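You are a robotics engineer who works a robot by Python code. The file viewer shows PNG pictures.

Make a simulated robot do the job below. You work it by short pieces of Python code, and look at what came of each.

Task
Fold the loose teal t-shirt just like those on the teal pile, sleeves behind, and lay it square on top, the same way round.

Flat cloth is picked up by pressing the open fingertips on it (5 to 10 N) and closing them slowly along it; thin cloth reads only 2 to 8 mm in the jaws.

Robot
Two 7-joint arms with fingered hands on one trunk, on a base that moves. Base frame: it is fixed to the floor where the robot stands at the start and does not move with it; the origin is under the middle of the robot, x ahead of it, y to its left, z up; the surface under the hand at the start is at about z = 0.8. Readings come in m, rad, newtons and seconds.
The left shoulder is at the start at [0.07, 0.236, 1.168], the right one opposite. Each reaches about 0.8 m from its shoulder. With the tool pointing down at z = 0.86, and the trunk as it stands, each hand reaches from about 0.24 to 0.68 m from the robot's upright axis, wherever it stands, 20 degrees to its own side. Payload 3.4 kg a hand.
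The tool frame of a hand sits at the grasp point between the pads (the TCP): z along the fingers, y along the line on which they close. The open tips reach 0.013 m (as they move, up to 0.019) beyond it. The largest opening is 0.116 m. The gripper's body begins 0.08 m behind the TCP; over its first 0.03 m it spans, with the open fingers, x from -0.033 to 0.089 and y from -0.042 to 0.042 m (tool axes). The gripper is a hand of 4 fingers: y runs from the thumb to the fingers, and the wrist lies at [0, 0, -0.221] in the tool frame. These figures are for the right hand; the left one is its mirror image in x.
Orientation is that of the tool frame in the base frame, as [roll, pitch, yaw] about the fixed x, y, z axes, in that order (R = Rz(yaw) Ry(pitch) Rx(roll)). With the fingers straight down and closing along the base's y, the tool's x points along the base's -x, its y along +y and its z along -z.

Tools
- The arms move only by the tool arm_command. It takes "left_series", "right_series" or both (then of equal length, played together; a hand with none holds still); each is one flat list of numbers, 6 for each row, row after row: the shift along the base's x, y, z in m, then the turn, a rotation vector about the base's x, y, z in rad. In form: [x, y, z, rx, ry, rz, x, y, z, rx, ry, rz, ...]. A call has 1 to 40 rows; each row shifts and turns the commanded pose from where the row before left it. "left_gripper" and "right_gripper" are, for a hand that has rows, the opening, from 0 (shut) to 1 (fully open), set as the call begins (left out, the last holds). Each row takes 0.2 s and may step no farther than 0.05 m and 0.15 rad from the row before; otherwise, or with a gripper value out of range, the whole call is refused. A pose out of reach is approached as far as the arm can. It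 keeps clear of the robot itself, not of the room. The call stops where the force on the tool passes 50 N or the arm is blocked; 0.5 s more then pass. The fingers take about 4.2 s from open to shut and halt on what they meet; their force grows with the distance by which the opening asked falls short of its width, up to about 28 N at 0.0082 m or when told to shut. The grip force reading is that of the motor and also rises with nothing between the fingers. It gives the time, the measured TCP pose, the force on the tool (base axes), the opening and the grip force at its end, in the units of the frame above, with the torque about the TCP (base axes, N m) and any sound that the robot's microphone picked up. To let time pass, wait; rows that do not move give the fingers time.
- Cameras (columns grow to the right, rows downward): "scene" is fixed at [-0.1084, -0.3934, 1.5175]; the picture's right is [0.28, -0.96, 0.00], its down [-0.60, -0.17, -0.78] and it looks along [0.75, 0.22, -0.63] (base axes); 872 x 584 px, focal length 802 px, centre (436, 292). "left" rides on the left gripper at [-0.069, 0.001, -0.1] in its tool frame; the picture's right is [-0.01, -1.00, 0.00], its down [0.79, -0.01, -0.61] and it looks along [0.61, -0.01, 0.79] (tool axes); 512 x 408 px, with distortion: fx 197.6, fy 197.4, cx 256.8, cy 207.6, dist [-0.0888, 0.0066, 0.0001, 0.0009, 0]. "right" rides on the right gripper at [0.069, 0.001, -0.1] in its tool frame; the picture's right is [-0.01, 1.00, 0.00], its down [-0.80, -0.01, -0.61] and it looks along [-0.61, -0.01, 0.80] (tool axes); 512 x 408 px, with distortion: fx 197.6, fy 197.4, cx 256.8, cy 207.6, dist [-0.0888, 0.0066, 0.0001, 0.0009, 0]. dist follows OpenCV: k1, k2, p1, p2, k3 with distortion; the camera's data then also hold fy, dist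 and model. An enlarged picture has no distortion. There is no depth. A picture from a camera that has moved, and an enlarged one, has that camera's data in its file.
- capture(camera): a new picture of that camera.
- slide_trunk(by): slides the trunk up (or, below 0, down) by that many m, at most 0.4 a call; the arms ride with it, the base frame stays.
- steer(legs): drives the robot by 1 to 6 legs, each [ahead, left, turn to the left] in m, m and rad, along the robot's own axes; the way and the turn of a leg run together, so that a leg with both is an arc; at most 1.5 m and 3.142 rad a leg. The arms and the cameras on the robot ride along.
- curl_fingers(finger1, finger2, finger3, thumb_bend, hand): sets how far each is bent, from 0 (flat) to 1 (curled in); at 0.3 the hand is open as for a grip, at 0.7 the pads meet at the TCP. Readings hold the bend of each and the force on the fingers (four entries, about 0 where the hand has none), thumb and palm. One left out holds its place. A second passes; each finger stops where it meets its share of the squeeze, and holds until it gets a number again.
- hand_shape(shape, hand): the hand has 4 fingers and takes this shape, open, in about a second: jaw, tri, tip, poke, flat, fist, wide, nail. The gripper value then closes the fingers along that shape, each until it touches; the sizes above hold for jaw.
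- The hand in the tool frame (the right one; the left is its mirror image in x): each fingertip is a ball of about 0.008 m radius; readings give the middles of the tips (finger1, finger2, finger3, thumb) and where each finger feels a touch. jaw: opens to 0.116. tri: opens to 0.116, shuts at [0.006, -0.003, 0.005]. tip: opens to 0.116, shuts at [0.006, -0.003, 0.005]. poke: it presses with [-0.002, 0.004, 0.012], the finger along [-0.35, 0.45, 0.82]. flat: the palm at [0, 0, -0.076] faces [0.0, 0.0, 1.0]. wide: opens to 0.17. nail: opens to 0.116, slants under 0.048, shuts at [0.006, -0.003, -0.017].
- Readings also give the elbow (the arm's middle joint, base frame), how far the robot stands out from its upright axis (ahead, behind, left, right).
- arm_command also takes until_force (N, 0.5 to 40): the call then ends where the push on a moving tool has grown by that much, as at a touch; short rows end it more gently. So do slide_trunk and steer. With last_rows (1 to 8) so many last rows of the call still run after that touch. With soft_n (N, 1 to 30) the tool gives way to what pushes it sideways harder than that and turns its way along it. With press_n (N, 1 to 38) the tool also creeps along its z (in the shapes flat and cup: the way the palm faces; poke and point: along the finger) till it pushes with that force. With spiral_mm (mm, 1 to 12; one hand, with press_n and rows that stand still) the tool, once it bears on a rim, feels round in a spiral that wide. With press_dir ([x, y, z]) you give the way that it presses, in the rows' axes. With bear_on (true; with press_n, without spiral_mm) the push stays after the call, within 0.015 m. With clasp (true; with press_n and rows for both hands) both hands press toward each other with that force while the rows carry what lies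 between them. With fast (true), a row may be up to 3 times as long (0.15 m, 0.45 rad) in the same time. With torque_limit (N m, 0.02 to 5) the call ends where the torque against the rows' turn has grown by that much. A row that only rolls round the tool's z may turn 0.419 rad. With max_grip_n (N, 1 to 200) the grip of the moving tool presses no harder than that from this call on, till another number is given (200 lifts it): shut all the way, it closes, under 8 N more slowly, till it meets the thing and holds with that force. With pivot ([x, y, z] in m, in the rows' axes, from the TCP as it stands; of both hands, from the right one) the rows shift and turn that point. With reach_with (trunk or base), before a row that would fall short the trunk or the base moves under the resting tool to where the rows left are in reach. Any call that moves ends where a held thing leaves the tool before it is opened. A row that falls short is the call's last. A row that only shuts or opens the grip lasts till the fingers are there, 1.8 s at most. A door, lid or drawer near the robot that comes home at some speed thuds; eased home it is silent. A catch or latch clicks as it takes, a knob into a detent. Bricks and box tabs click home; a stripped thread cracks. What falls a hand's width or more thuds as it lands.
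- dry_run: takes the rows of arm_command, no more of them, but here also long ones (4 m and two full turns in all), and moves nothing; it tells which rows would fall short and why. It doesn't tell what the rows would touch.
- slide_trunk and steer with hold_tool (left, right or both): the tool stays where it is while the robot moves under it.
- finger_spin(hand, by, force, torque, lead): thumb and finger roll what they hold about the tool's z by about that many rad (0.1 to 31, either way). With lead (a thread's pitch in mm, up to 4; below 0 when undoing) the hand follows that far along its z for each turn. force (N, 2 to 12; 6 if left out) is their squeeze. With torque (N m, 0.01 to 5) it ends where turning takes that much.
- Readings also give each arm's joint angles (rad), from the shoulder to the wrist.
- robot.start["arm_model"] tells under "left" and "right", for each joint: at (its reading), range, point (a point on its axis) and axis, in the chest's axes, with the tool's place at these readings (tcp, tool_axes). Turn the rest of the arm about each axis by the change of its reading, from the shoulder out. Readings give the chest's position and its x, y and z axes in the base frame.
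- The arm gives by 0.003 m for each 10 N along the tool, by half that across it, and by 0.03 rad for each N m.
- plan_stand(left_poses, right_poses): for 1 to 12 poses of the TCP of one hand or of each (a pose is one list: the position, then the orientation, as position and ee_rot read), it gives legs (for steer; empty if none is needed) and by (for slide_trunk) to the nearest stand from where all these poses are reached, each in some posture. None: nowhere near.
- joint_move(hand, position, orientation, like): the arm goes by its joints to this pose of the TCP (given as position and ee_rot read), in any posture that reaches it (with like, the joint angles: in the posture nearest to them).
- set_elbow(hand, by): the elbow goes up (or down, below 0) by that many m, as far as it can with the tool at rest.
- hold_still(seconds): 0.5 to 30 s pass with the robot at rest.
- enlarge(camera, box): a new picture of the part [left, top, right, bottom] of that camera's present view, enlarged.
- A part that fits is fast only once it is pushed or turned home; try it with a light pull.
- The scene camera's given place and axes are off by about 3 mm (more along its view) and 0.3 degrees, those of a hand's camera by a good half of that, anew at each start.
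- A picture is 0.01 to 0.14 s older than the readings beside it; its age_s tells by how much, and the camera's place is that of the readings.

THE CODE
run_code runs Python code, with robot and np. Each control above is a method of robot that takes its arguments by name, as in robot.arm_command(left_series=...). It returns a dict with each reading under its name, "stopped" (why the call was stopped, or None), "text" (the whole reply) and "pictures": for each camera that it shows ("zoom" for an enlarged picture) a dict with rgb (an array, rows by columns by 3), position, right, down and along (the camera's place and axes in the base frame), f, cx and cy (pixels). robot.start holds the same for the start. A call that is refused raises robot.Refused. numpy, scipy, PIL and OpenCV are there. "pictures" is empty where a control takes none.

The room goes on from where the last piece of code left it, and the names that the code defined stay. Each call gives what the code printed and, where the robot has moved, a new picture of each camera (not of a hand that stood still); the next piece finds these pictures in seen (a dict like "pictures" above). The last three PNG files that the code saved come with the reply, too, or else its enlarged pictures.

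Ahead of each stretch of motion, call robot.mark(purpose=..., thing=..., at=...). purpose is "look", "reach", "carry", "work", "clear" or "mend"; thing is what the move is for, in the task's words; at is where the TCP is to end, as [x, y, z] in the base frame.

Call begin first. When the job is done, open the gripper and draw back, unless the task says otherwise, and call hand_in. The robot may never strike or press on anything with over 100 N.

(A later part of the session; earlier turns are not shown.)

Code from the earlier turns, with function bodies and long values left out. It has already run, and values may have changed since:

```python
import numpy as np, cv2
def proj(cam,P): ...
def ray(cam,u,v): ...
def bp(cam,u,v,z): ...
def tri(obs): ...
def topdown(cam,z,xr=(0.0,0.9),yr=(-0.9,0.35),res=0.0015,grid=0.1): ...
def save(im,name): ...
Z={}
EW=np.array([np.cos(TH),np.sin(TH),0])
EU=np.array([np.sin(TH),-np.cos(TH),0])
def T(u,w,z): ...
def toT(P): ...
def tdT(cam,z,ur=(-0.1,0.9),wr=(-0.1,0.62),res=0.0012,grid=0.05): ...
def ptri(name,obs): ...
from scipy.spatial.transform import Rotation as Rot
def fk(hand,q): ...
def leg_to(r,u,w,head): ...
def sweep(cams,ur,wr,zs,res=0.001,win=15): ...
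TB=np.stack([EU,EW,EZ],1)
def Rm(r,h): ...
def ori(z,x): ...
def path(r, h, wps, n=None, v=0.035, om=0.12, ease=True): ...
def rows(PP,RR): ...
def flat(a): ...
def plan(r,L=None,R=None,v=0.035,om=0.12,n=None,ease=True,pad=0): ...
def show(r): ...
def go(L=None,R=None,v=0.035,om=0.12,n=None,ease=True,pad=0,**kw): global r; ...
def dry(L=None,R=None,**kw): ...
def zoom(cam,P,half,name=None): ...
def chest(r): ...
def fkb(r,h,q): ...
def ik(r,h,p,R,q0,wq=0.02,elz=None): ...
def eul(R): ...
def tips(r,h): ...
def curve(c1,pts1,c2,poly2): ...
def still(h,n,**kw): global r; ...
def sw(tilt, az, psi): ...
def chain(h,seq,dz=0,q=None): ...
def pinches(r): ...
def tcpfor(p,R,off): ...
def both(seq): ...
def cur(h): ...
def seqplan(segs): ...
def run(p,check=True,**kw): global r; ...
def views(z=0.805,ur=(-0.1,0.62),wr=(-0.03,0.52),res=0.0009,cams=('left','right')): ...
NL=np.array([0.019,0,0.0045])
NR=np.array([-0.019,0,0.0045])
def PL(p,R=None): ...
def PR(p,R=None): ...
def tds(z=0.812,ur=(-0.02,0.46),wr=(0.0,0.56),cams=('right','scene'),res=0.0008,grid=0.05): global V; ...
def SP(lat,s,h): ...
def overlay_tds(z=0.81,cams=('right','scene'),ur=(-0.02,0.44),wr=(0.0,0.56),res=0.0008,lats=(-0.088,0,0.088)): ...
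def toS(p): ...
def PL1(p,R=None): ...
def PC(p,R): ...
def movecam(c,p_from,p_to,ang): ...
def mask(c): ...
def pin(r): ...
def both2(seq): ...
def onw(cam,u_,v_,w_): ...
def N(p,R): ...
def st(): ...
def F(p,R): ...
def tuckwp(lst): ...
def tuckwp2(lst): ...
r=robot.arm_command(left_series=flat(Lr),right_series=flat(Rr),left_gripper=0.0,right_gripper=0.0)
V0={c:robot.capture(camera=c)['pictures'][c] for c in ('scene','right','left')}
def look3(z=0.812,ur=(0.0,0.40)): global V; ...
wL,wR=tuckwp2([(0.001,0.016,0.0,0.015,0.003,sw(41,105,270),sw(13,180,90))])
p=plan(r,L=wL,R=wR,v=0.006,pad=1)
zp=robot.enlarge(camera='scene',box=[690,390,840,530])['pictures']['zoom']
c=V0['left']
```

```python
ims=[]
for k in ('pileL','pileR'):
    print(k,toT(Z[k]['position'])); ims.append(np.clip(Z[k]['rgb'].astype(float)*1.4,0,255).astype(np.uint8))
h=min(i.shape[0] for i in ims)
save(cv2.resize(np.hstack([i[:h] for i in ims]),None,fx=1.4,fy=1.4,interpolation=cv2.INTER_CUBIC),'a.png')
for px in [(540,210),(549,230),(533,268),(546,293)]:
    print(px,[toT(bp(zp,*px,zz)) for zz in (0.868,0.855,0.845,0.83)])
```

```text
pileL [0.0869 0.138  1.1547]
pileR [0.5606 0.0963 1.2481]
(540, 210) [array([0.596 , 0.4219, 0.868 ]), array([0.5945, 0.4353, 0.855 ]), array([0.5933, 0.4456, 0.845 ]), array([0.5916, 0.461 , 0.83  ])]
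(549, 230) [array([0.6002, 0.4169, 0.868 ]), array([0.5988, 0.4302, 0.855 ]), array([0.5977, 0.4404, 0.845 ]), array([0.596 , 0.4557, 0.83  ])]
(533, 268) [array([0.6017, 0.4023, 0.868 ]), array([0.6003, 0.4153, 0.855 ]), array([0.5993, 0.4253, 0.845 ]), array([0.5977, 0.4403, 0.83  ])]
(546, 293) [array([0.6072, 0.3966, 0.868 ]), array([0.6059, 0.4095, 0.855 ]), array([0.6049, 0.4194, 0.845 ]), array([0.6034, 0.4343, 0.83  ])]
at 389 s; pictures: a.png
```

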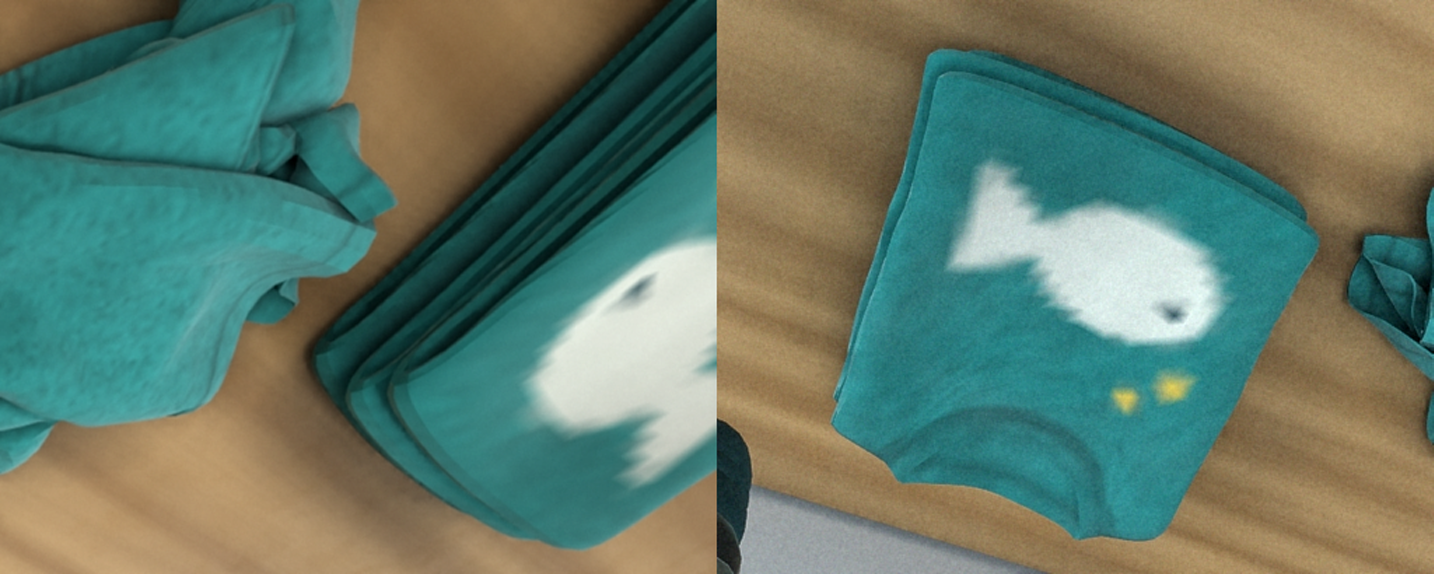

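```python
def ru(phi): return Rot.from_rotvec(np.radians(phi)*EU).as_matrix()
def rz(a): return Rot.from_rotvec([0,0,np.radians(a)]).as_matrix()
RLp=rz(1.7)@sw(35,0,180); RRp=rz(1.7)@sw(35,180,180)
print(np.round(TB.T@ru(45)@RLp,2))
pl=np.array([0.079,0.226,0.8115]); prr=np.array([0.222,0.230,0.8115])
def Lw(p,R,o=None): return (np.round(tcpfor(p,R,NL if o is None else o),4),R)
def Rw(p,R,o=None): return (np.round(tcpfor(p,R,NR if o is None else o),4),R)
chain('left',[Lw(pl+[0,0,0.04],RLp),Lw(pl,RLp),Lw(pl+[0,0.22,0.29],ru(45)@RLp)])
chain('right',[Rw(prr+[0,0,0.04],RRp),Rw(prr,RRp),Rw(prr+[0,0.22,0.29],ru(45)@RRp)])
cl,cr=cur('left'),cur('right')
wL=[(cl+[0.002,-0.004,0.03],None),((0.13,0.33,0.90),sw(32,50,225)),Lw(pl+[0,0,0.045],RLp)]
wR=[(cr+[0.006,0.003,0.03],None),((0.235,0.13,0.895),sw(24,180,130)),Rw(prr+[0,0,0.045],RRp)]
robot.mark(purpose="reach",thing="loose teal t-shirt, both side edges at half length",at=[float(x) for x in T(*tcpfor(pl,RLp,NL))])
p=plan(r,L=wL,R=wR,v=0.03,pad=1)
if run(p,left_gripper=0.33,right_gripper=0.33):
    V={c:robot.capture(camera=c)['pictures'][c] for c in ('scene','right','left')}
    save(np.hstack([tdT(V[c],0.814,(0.0,0.30),(-0.02,0.50),0.0006,0.02) for c in ('left','right','scene')]),'a.png')
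```

```text
[[-0.82 -0.03  0.57]
 [ 0.39  0.71  0.59]
 [-0.42  0.71 -0.57]]
left 0 [0.092  0.2264 0.8661] [ 1.04  0.97 -1.05  1.85 -1.41  1.27 -2.36] 0.0 0.0 [-0.2276 -0.0106  1.0111]
left 0 [0.092  0.2264 0.8261] [ 0.97  0.96 -1.08  1.82 -1.45  1.2  -2.42] 0.0 0.0 [-0.2259 -0.0148  0.9988]
left 0 [0.092  0.436  1.1121] [ 1.52  0.63 -0.98  1.28 -1.62  1.14 -2.78] 0.0 0.0 [-0.1577  0.0671  1.0919]
right 0 [0.209  0.2296 0.8661] [ 1.27  0.6  -1.33  1.71 -1.48  1.14 -2.16] 0.0 0.0 [0.588  0.0634 1.0249]
right 0 [0.209  0.2296 0.8261] [ 1.21  0.6  -1.37  1.68 -1.52  1.08 -2.2 ] 0.0 0.0 [0.5863 0.0594 1.0088]
right 0 [0.209  0.4394 1.1115] [ 1.69  0.32 -1.24  1.11 -1.64  1.02 -2.63] 0.0 0.0 [0.5174 0.0958 1.1305]
rows 19
t 393.5 stopped None
left [0.0912 0.2258 0.8707] x [-0.82 -0.03 -0.57] z [ 0.57  0.02 -0.82] F [2.8, 1.3, 1.0] w 0.0381 gf 0.0 ff [0.1, 0.0, 0.0, 0.0, 0.1, 0.1] 
   q [1.253, 1.026, -1.297, 1.862, -1.3, 1.173, -2.375] elbow [-0.2352 -0.0104  1.044 ]
right [0.2092 0.2297 0.8716] x [-0.82 -0.02  0.57] z [-0.57 -0.02 -0.82] F [-5.8, -2.9, 4.0] w 0.0384 gf 0.0 ff [0.0, 0.0, 0.0, 0.0, 0.0, 0.0] 
   q [1.335, 0.613, -1.389, 1.723, -1.435, 1.117, -2.15] elbow [0.5916 0.0642 1.038 ]
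["left joints allow a turn about the tool's z of: [0.524, -5.411]", "right joints allow a turn about the tool's z of: [5.236, -0.698]"]
at 394 s; pictures: scene, right, left, a.png
```

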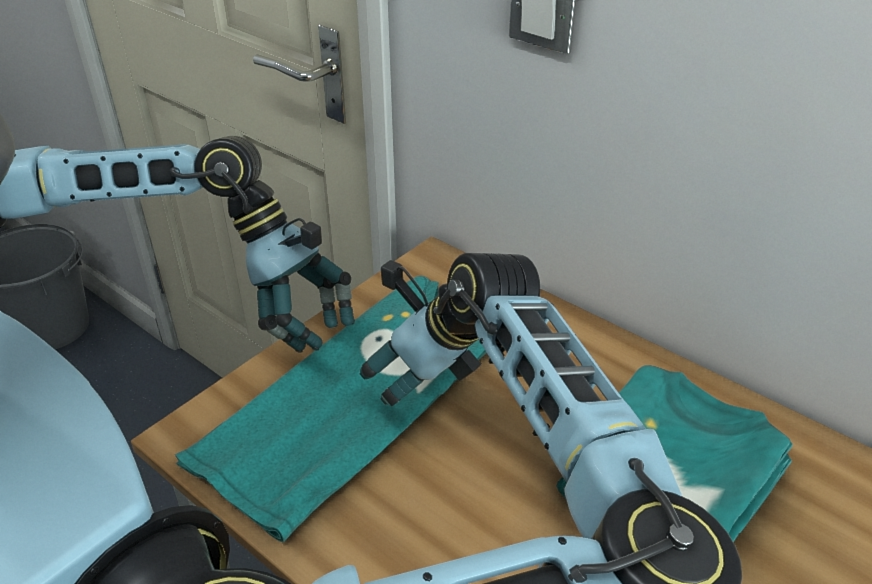

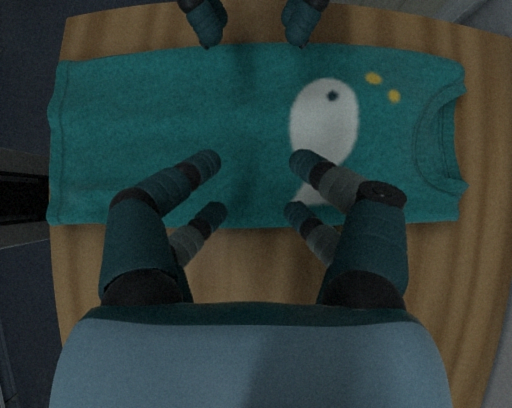

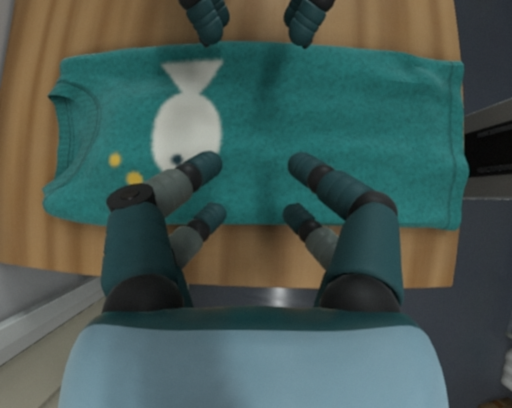

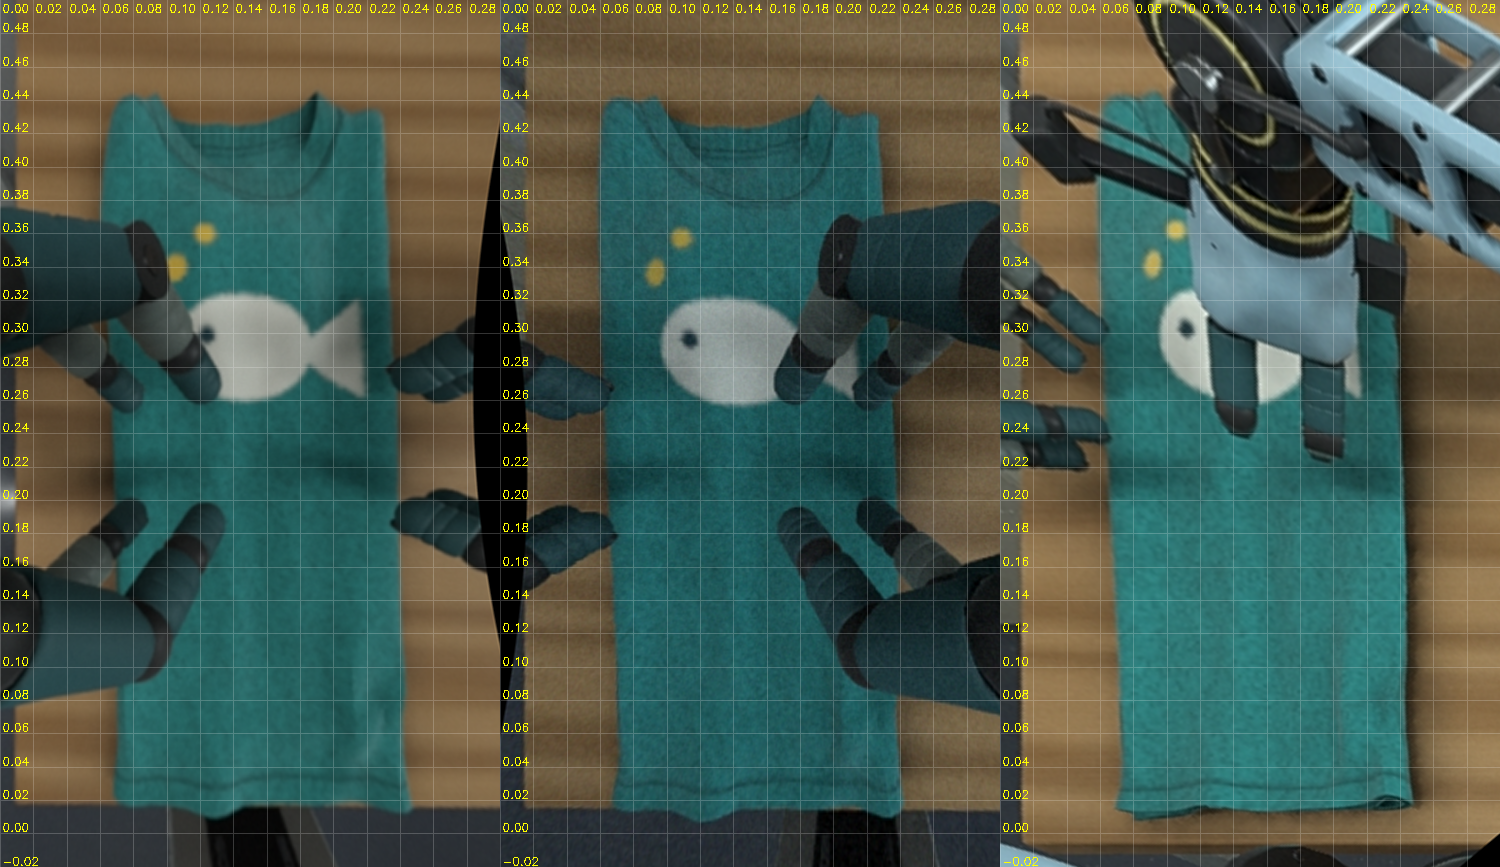

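```python
pl=np.array([0.081,0.2215,0.8118]); prr=np.array([0.222,0.2255,0.8118])
FL0,FR0=np.array(r['left_force']),np.array(r['right_force'])
p=plan(r,L=[Lw(pl+[0,0,0.015],RLp),Lw(pl,RLp)],R=[Rw(prr+[0,0,0.015],RRp),Rw(prr,RRp)],v=0.01,pad=2)
run(p,left_gripper=0.295,right_gripper=0.295); st()
```

```text
rows 9
t 395.4 stopped None
left [0.0949 0.2222 0.8273] x [-0.82 -0.02 -0.57] z [ 0.57  0.02 -0.82] F [2.9, 1.2, 4.1] w 0.0341 gf 0.0 ff [0.1, 0.1, 0.0, 0.0, 0.0, 0.0] 
   q [1.171, 1.014, -1.332, 1.85, -1.358, 1.087, -2.424] elbow [-0.233  -0.0127  1.03  ]
right [0.2094 0.225  0.8275] x [-0.82 -0.02  0.57] z [-0.57 -0.02 -0.82] F [-6.1, -2.6, 5.4] w 0.0332 gf 0.0 ff [0.0, 0.0, 0.0, 0.0, 0.1, 0.0] 
   q [1.26, 0.614, -1.429, 1.712, -1.492, 1.045, -2.183] elbow [0.5914 0.0597 1.019 ]
["left joints allow a turn about the tool's z of: [0.524, -5.411]", "right joints allow a turn about the tool's z of: [5.236, -0.698]"]
[[0.1122 0.2483 0.8351]
 [0.0818 0.2467 0.8128]
 [0.0831 0.1966 0.8117]
 [0.1133 0.1965 0.8339]] 
 [[0.1906 0.2492 0.8335]
 [0.2212 0.2502 0.8118]
 [0.2226 0.2003 0.8123]
 [0.1918 0.1995 0.8339]]
dF [ 0.1 -0.1  3.1] [-0.3  0.3  1.4]
at 395 s; pictures: scene, right, left
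```

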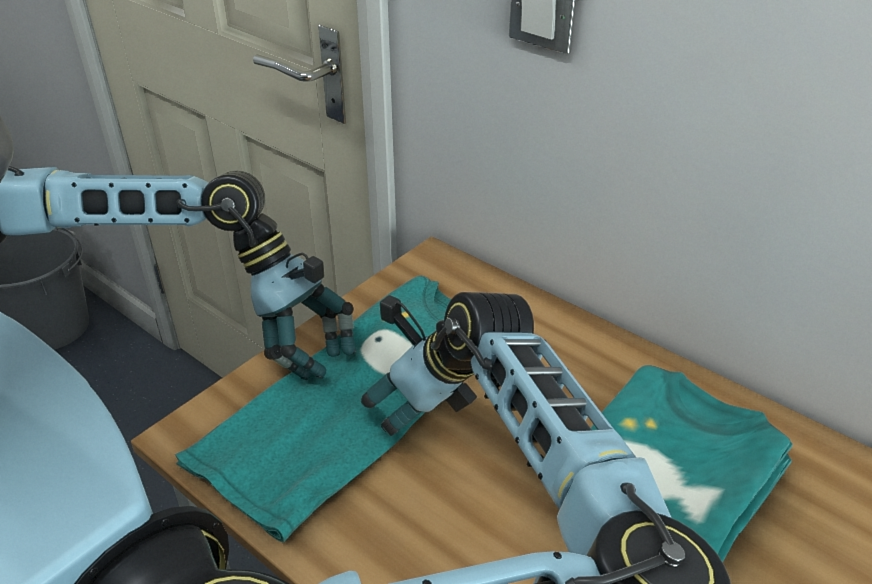

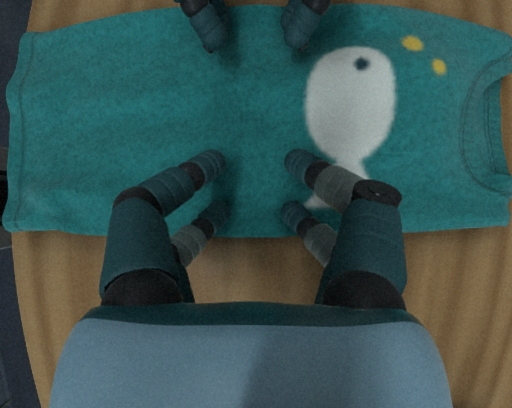

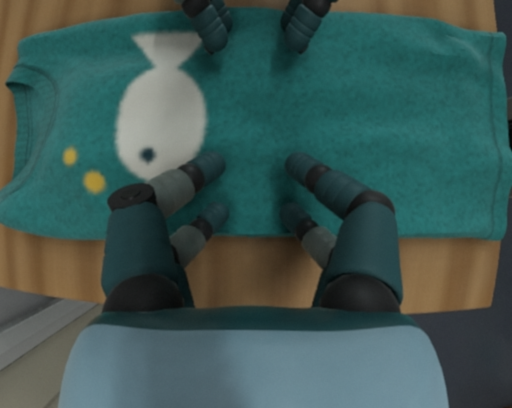

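```python
r=robot.arm_command(left_series=[0,0,-0.0014,0,0,0]+[0.0]*6,right_series=[0,0,-0.0021,0,0,0]+[0.0]*6); st()
dl=(np.array(r['left_force'])-FL0)[2]; dr=(np.array(r['right_force'])-FR0)[2]
if 4<dl<10 and 4<dr<10:
    still(['left','right'],7,left_gripper=0.0,right_gripper=0.0); st()
    Z['l1']=robot.enlarge(camera='left',box=[150,90,370,266])['pictures']['zoom']
    Z['r1']=robot.enlarge(camera='right',box=[150,90,370,266])['pictures']['zoom']
```

```text
[[0.1123 0.2483 0.8343]
 [0.081  0.2469 0.8126]
 [0.0822 0.1972 0.8123]
 [0.1136 0.1964 0.8332]] 
 [[0.1904 0.2487 0.8323]
 [0.2213 0.2502 0.812 ]
 [0.2224 0.1998 0.8111]
 [0.1916 0.199  0.8327]]
dF [ 0.1 -0.6  3.6] [-1.   0.   3.5]
at 396 s; pictures: scene
```

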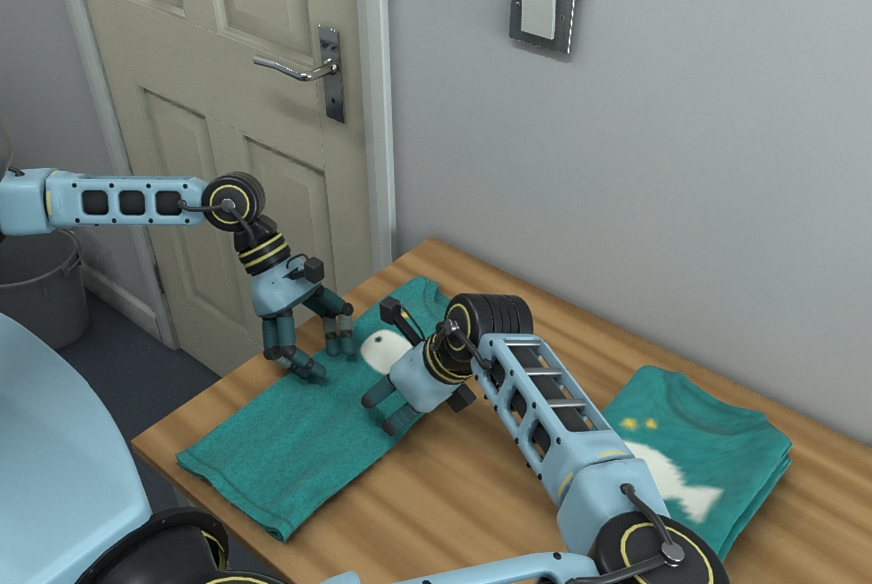

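```python
r=robot.arm_command(left_series=[0,0,-0.0011,0,0,0]+[0.0]*42,right_series=[0,0,-0.0011,0,0,0]+[0.0]*42,left_gripper=0.0,right_gripper=0.0); show(r); st()
Z['l1']=robot.enlarge(camera='left',box=[150,90,370,266])['pictures']['zoom']
Z['r1']=robot.enlarge(camera='right',box=[150,90,370,266])['pictures']['zoom']
```

```text
t 398.8 stopped None
left [0.0952 0.222  0.8268] x [-0.82 -0.02 -0.57] z [ 0.57  0.02 -0.82] F [3.4, 1.1, 8.5] w 0.0 gf 27.9 ff [0.0, 0.0, 0.2, 0.0, 0.0, 0.0] 
   q [1.169, 1.011, -1.332, 1.845, -1.358, 1.087, -2.424] elbow [-0.2325 -0.0114  1.029 ]
right [0.2097 0.2247 0.8262] x [-0.82 -0.02  0.57] z [-0.57 -0.02 -0.82] F [-6.8, -3.1, 10.4] w 0.0 gf 28.0 ff [0.1, 0.1, 0.0, 0.0, 0.0, 0.1] 
   q [1.257, 0.611, -1.431, 1.707, -1.494, 1.045, -2.185] elbow [0.5904 0.0593 1.018 ]
["left joints allow a turn about the tool's z of: [0.524, -5.411]", "right joints allow a turn about the tool's z of: [5.236, -0.698]"]
[[0.1138 0.2285 0.8332]
 [0.0815 0.2306 0.8121]
 [0.0822 0.2136 0.812 ]
 [0.1126 0.2201 0.8336]] 
 [[0.19   0.2311 0.8318]
 [0.2228 0.2333 0.8123]
 [0.2233 0.2162 0.8127]
 [0.1919 0.2221 0.8338]]
dF [ 0.6 -0.2  7.5] [-1.  -0.2  6.4]
at 399 s; pictures: scene, right, left, 596_zoom.png, 597_zoom.png
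```

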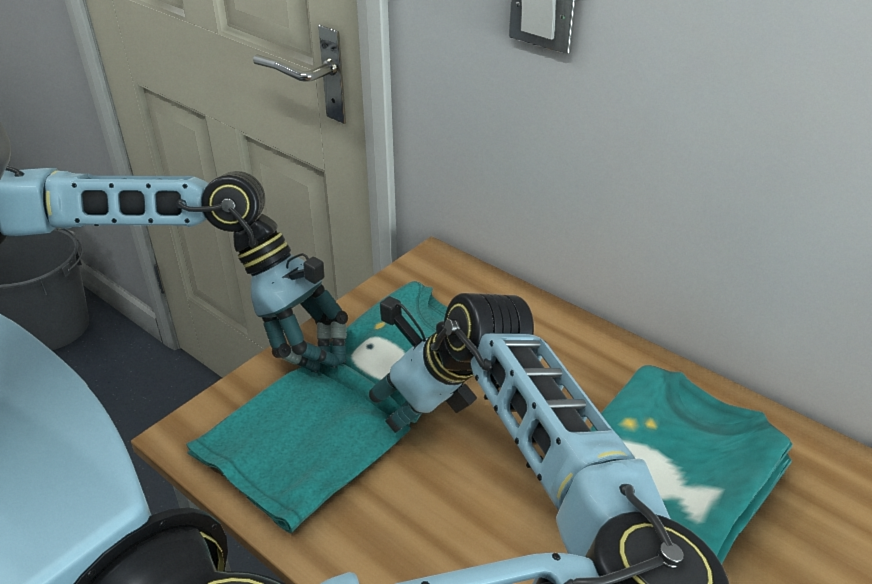

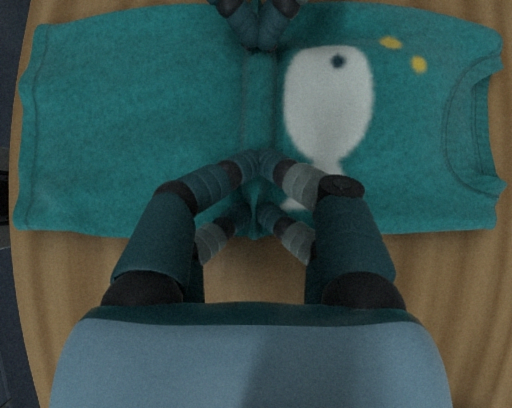

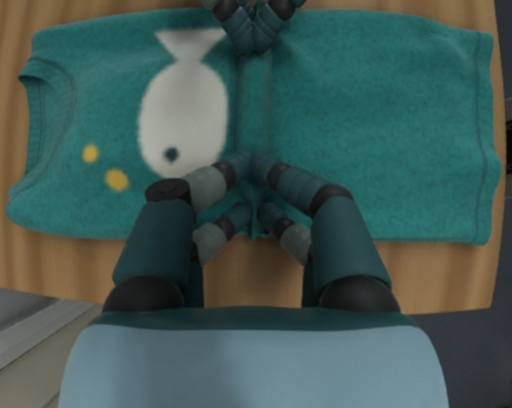

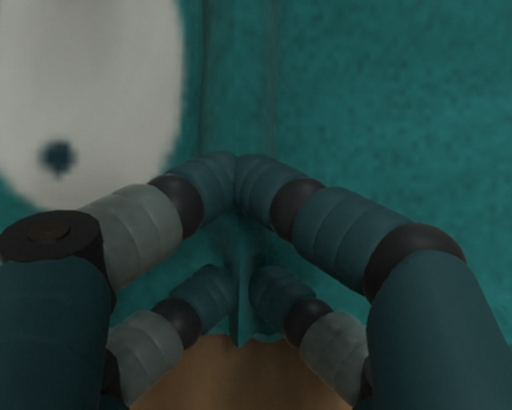

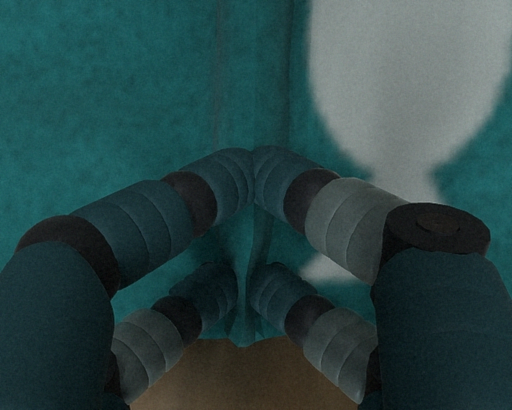

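```python
tl,tr=tips(r,'left'),tips(r,'right'); a0=(tl[1]+tl[2])/2; b0=(tr[1]+tr[2])/2; print(a0,b0,np.linalg.norm(a0-b0))
oL=Rm(r,'left').T@(T(*a0)-np.array(r['left_position'])); oR=Rm(r,'right').T@(T(*b0)-np.array(r['right_position'])); print(oL,oR)
def pair(lst):
    L=[];R=[]
    for uc_,w_,z_,yaw,phi,hw_ in lst:
        d=hw_*np.array([np.cos(np.radians(yaw)),np.sin(np.radians(yaw)),0]); c=np.array([uc_,w_,z_])
        RL=rz(yaw)@ru(phi)@sw(35,0,180); RR=rz(yaw)@ru(phi)@sw(35,180,180)
        L.append(Lw(c-d,RL,oL)); R.append(Rw(c+d,RR,oR))
    return L,R
uc0=(a0[0]+b0[0])/2; w0=(a0[1]+b0[1])/2; hw0=np.linalg.norm(a0-b0)/2
wL,wR=pair([(uc0,w0+0.004,0.83,1.4,2,hw0+0.0005),(uc0-0.001,w0+0.035,0.875,1.4,10,hw0+0.001)])
robot.mark(purpose="work",thing="loose teal t-shirt, fold in half by lifting it at the middle",at=[float(x) for x in T(uc0,w0+0.2,1.10)])
p=plan(r,L=wL,R=wR,v=0.015,pad=1)
if run(p):
    st()
    Z['s1']=robot.enlarge(camera='scene',box=[220,260,520,480])['pictures']['zoom']
    Z['l1']=robot.enlarge(camera='left',box=[150,140,370,316])['pictures']['zoom']
    Z['r1']=robot.enlarge(camera='right',box=[150,140,370,316])['pictures']['zoom']
```

```text
[0.08185 0.2221  0.81205] [0.22305 0.22475 0.8125 ] 0.14122558196021
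[0.01938392 0.00039209 0.00446628] [-0.01881976 -0.00036692  0.00357792]
rows 8
t 400.8 stopped None
left [0.0932 0.2541 0.8866] x [-0.82  0.08 -0.57] z [ 0.57  0.15 -0.8 ] F [2.3, 1.2, 1.1] w 0.0 gf 27.6 ff [0.1, 0.1, 0.1, 0.0, 0.0, 0.1] 
   q [1.251, 1.026, -1.258, 1.876, -1.398, 1.1, -2.417] elbow [-0.2352 -0.0104  1.045 ]
right [0.2094 0.258  0.8862] x [-0.82 -0.12  0.56] z [-0.58  0.13 -0.81] F [-6.4, -2.5, 2.1] w 0.0 gf 27.4 ff [0.0, 0.0, 0.0, 0.1, 0.0, 0.0] 
   q [1.356, 0.625, -1.381, 1.749, -1.562, 1.052, -2.159] elbow [0.5938 0.0641 1.043 ]
["left joints allow a turn about the tool's z of: [0.524, -5.411]", "right joints allow a turn about the tool's z of: [5.061, -0.698]"]
[[0.1118 0.2595 0.894 ]
 [0.0796 0.265  0.8734]
 [0.0802 0.2483 0.8706]
 [0.1106 0.2511 0.8931]] 
 [[0.1898 0.2635 0.893 ]
 [0.2225 0.2688 0.8739]
 [0.2229 0.2519 0.8714]
 [0.1916 0.2542 0.8933]]
dF [-0.5 -0.1  0.1] [-0.6  0.4 -1.9]
at 401 s; pictures: scene, right, left, 601_zoom.png, 602_zoom.png, 603_zoom.png
```

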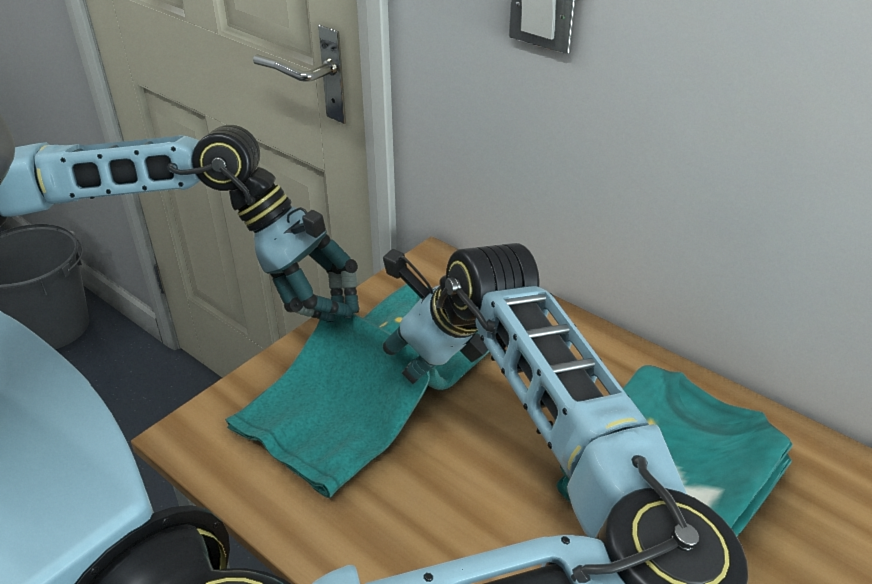

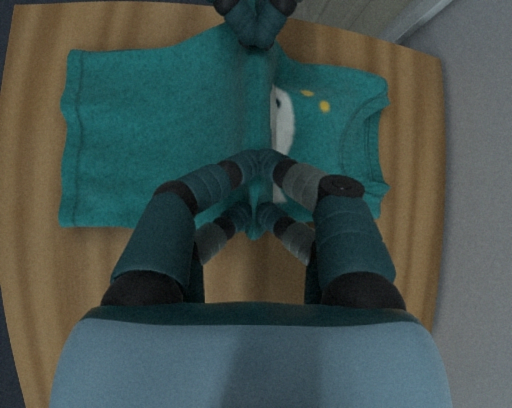

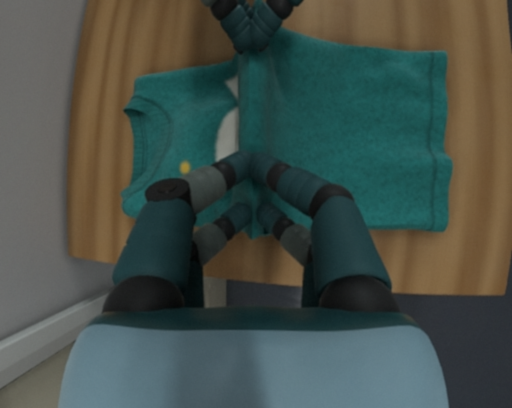

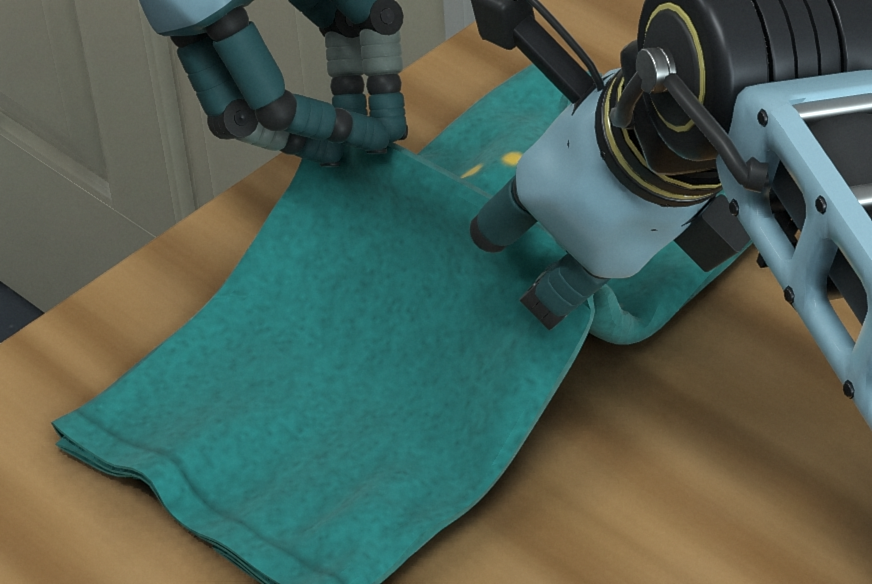

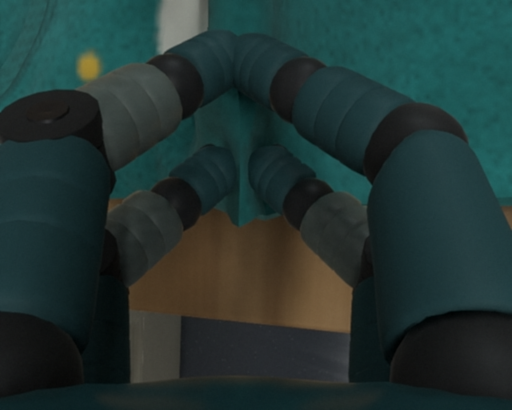

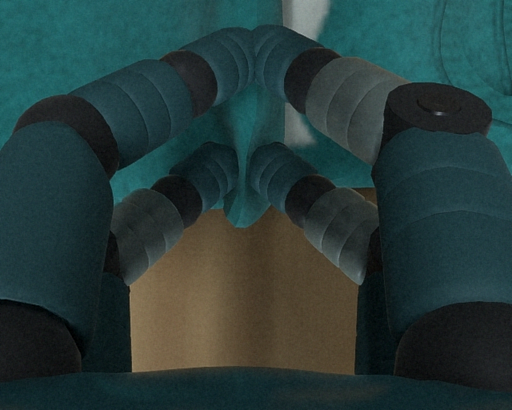

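```python
wL,wR=pair([(uc0-0.003,w0+0.10,0.95,1.2,22,hw0+0.001),(uc0-0.005,w0+0.17,1.03,0.8,35,hw0+0.001),(uc0-0.005,w0+0.195,1.11,0.0,45,hw0+0.001)])
p=plan(r,L=wL,R=wR,v=0.02,pad=4)
if run(p):
    st()
    Z['s1']=robot.enlarge(camera='scene',box=[300,60,680,340])['pictures']['zoom']
    print(r['text'][-900:])
```

```text
rows 22
t 405.2 stopped None
left [0.0888 0.4085 1.1206] x [-0.82  0.4  -0.4 ] z [ 0.57  0.58 -0.58] F [3.1, 2.2, -0.5] w 0.0 gf 28.0 ff [0.0, 0.1, 0.1, 0.1, 0.0, 0.1] 
   q [1.606, 0.747, -1.103, 1.429, -1.534, 1.11, -2.719] elbow [-0.1821  0.0478  1.109 ]
right [0.2049 0.4095 1.1196] x [-0.82 -0.41  0.41] z [-0.58  0.58 -0.58] F [-7.1, -1.3, 1.1] w 0.0 gf 28.4 ff [0.1, 0.0, 0.0, 0.1, 0.0, 0.0] 
   q [1.709, 0.415, -1.257, 1.325, -1.679, 1.009, -2.459] elbow [0.5421 0.0873 1.133 ]
["left joints allow a turn about the tool's z of: [0.175, -5.76]", "right joints allow a turn about the tool's z of: [5.934, -0.524]"]
[[0.1075 0.4084 1.1294]
 [0.0752 0.4252 1.1165]
 [0.0755 0.4132 1.1045]
 [0.1061 0.4022 1.1238]] 
 [[0.1855 0.4103 1.1286]
 [0.2181 0.4252 1.1156]
 [0.2182 0.4129 1.1037]
 [0.1871 0.4025 1.1235]]
dF [ 0.3  0.9 -1.5] [-1.3  1.6 -2.9]
 [2.253, -0.419, 1.625]
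right_force: [-7.1, -1.3, 1.1]
right_mean force: [-6.75, -1.32, 1.41]
right_ft_torque: [0.11, -0.52, -0.24]
right_grip_width: 0.0
right_finger_force: 28.4
right_shape: jaw
right_bend: [0.7, 0.7, 0.7, 0.7]
right_finger forces: [0.1, 0.0, 0.0, 0.1, 0.0, 0.0]
right_fingertips: [[0.0192, 0.007, 0.0065], [-0.0189, 0.0082, 0.0037], [-0.0187, -0.0089, 0.0034], [0.019, -0.0021, 0.004]]
right_joint angles: [1.709, 0.415, -1.257, 1.325, -1.679, 1.009, -2.459]
right_elbow: [0.25, -0.41, 1.133]
left joints allow a turn about the tool's z of: [0.175, -5.76]
right joints allow a turn about the tool's z of: [5.934, -0.524]
trunk travel left (down, up): [-0.595, 0.345]
robot x, y, heading: [0.0829, 0.0166, -0.409]
stands out: [0.68, 0.26, 0.48, 0.4]
chest position: [0.0834, 0.0147, 1.0885]
chest axes: [[0.9155, -0.4022, -0.0035], [0.4022, 0.9155, -0.0005], [0.0034, -0.0009, 1.0]]
at 405 s; pictures: scene, right, left, 607_zoom.png
```

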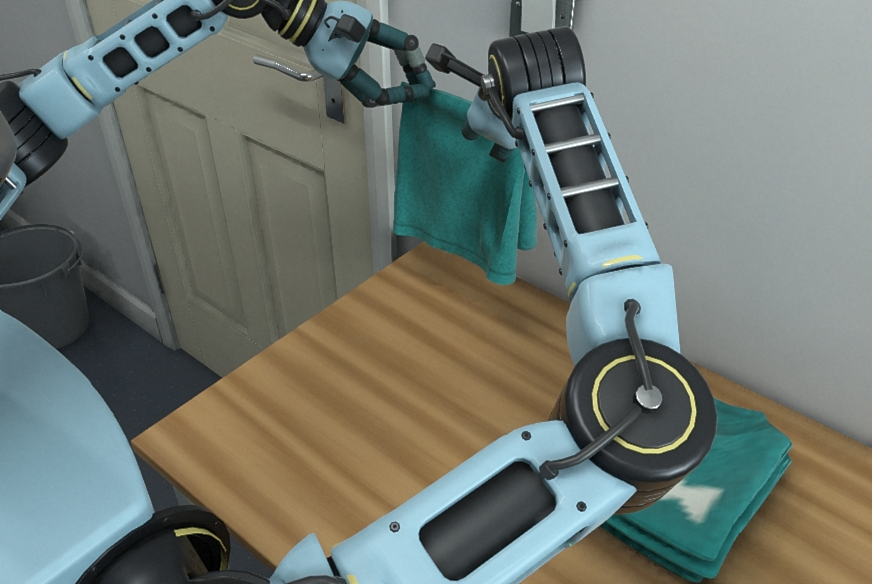

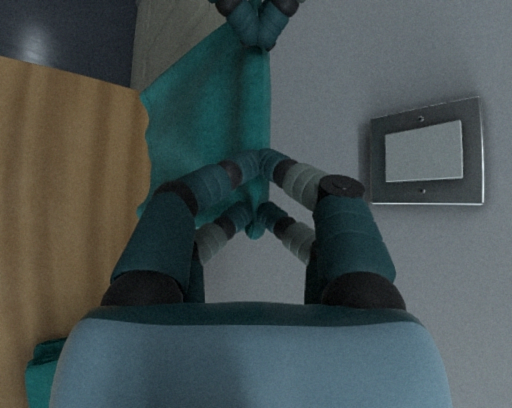

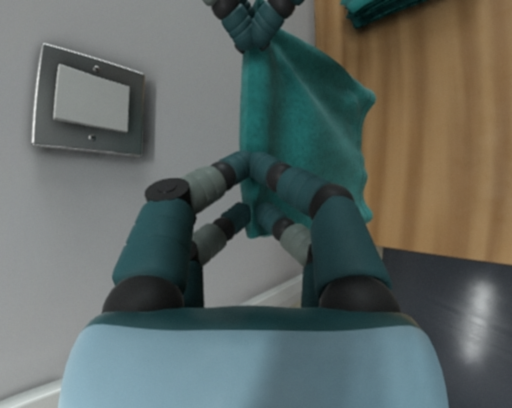

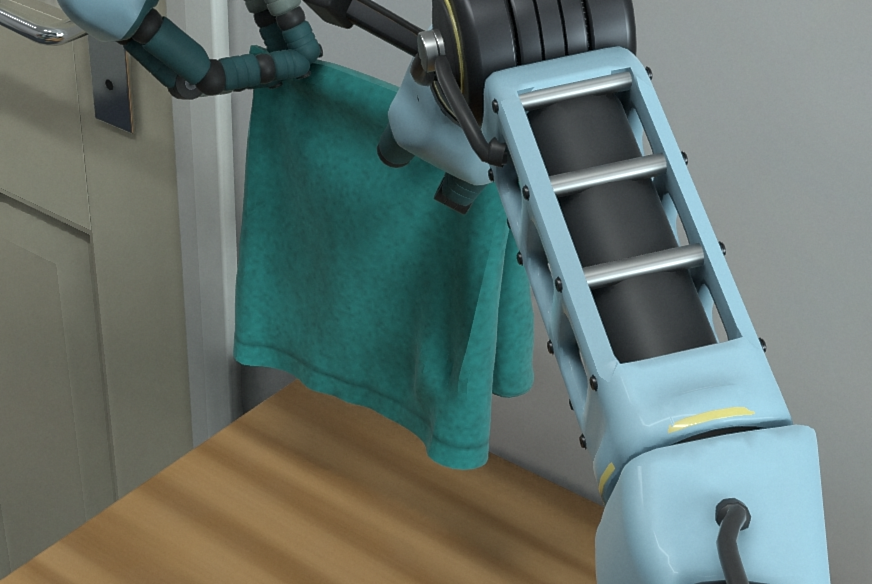

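```python
V={c:robot.capture(camera=c)['pictures'][c] for c in ('scene','right','left')}
Z['l1']=robot.enlarge(camera='left',box=[220,20,420,250])['pictures']['zoom']
Z['r1']=robot.enlarge(camera='right',box=[100,20,300,250])['pictures']['zoom']
Z['s1']=robot.enlarge(camera='scene',box=[370,140,580,300])['pictures']['zoom']
ptri('hemR',[(V['scene'],503,284),(V['left'],375,97)])
ptri('hemL',[(V['scene'],394,232),(V['left'],372,218),(V['right'],138,97)])
for w_ in (0.42,0.44,0.46): print('collarR',onw(V['scene'],528,250,w_))
```

```text
hemR base [ 0.6576 -0.2519  0.9068] table [0.2335 0.397  0.9068] [array([-3.1,  1.7]), array([-2.8, -1.4])]
hemL base [ 0.7208 -0.0948  0.914 ] table [0.0643 0.3917 0.914 ] [array([0.9, 0.5]), array([ 1.8, -0.3]), array([ 1.6, -1.2])]
collarR [0.255  0.42   0.9579]
collarR [0.2425 0.44   0.9412]
collarR [0.23   0.46   0.9244]
at 406 s; pictures: 612_zoom.png, 613_zoom.png, 614_zoom.png
```

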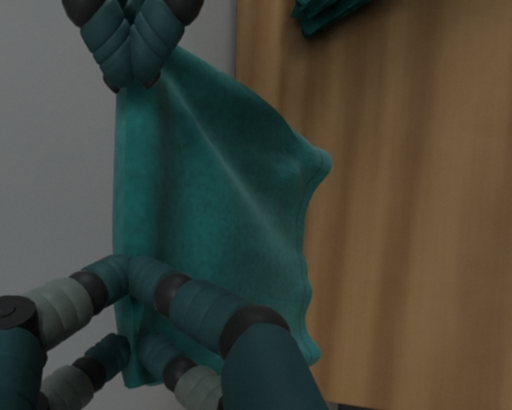

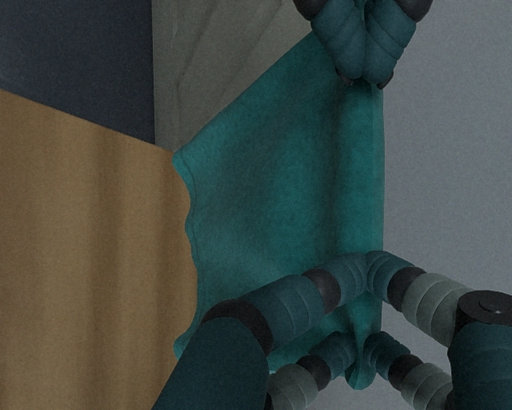

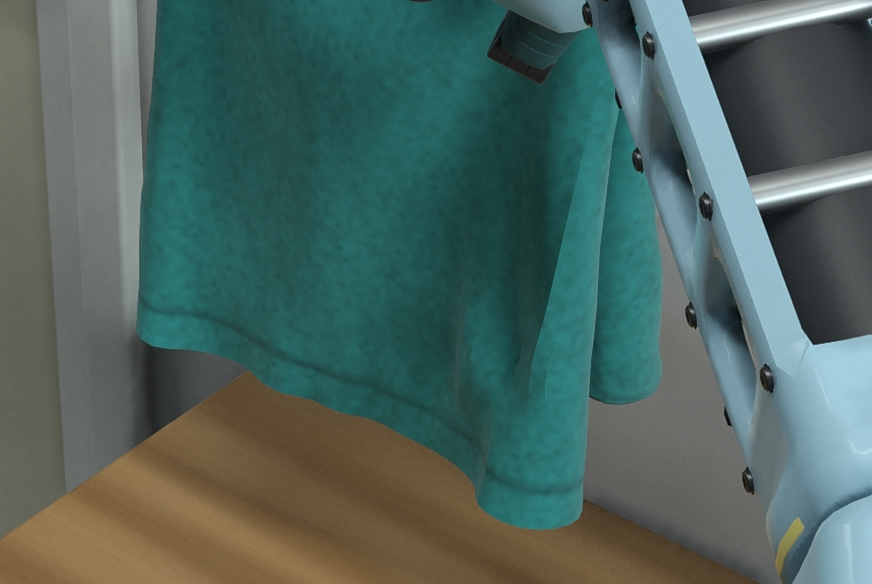

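```python
x,y,hd=r['robot x, y, heading']; print(toT([x,y,0]),hd,np.arctan2(EW[1],EW[0]))
ax=toT([x,y,0])
leg=leg_to(r,ax[0]+0.27,ax[1],hd); print(leg)
robot.mark(purpose="carry",thing="folded teal t-shirt to the teal pile",at=[float(v) for v in T(0.44,0.24,0.90)])
r=robot.steer(legs=[leg]); show(r); st()
x,y,hd=r['robot x, y, heading']; print(toT([x,y,0]),hd)
```

```text
[ 0.2187 -0.2372  0.    ] -0.409 -0.413643032722656
[-0.0012493380140249782, -0.27000983700194753, 0.0]
t 420.5 stopped None
left [0.359  0.4076 1.1204] x [-0.82  0.4  -0.4 ] z [ 0.57  0.58 -0.58] F [2.9, 2.0, 0.0] w 0.0 gf 28.0 ff [0.0, 0.1, 0.0, 0.1, 0.0, 0.0] 
   q [1.606, 0.747, -1.103, 1.429, -1.534, 1.11, -2.719] elbow [0.0866 0.0478 1.109 ]
right [0.4752 0.4078 1.1194] x [-0.82 -0.41  0.41] z [-0.58  0.58 -0.58] F [-7.1, -1.5, 2.0] w 0.0 gf 28.4 ff [0.1, 0.1, 0.0, 0.0, 0.0, 0.1] 
   q [1.709, 0.415, -1.257, 1.325, -1.679, 1.009, -2.459] elbow [0.8111 0.0841 1.133 ]
[[0.3777 0.4074 1.1292]
 [0.3462 0.4242 1.1165]
 [0.3457 0.4123 1.1043]
 [0.3763 0.4011 1.1236]] 
 [[0.4557 0.4087 1.1284]
 [0.4885 0.4234 1.1154]
 [0.4885 0.4111 1.1035]
 [0.4573 0.4009 1.1233]]
dF [ 0.1  0.7 -1. ] [-1.3  1.4 -2. ]
[ 0.4913 -0.2389  0.    ] -0.424
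at 421 s; pictures: scene, right, left
```

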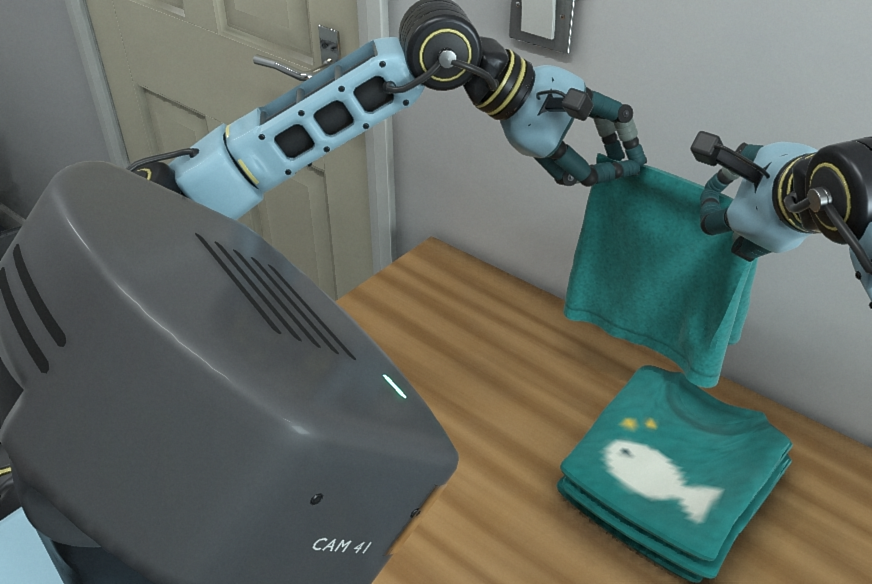

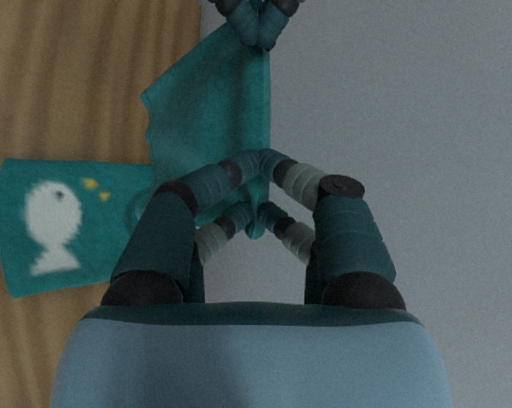

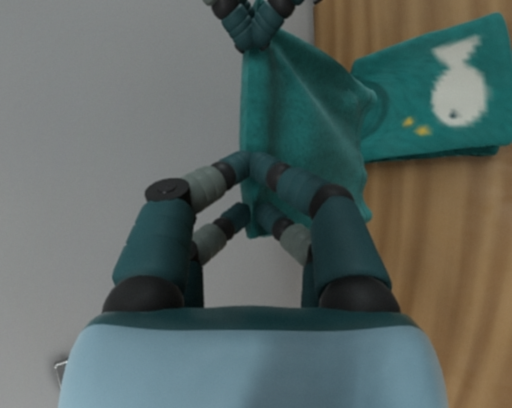

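```python
V={c:robot.capture(camera=c)['pictures'][c] for c in ('scene','right','left')}
Z['l1']=robot.enlarge(camera='left',box=[312,0,512,170])['pictures']['zoom']
Z['r1']=robot.enlarge(camera='right',box=[0,140,200,310])['pictures']['zoom']
Z['s1']=robot.enlarge(camera='scene',box=[520,340,850,584])['pictures']['zoom']
save(np.hstack([tdT(Z[c],0.868,(0.39,0.63),(0.19,0.47),0.0005,0.02) for c in ('l1','r1','s1')]),'a.png')
```

```text
at 421 s; pictures: a.png
```

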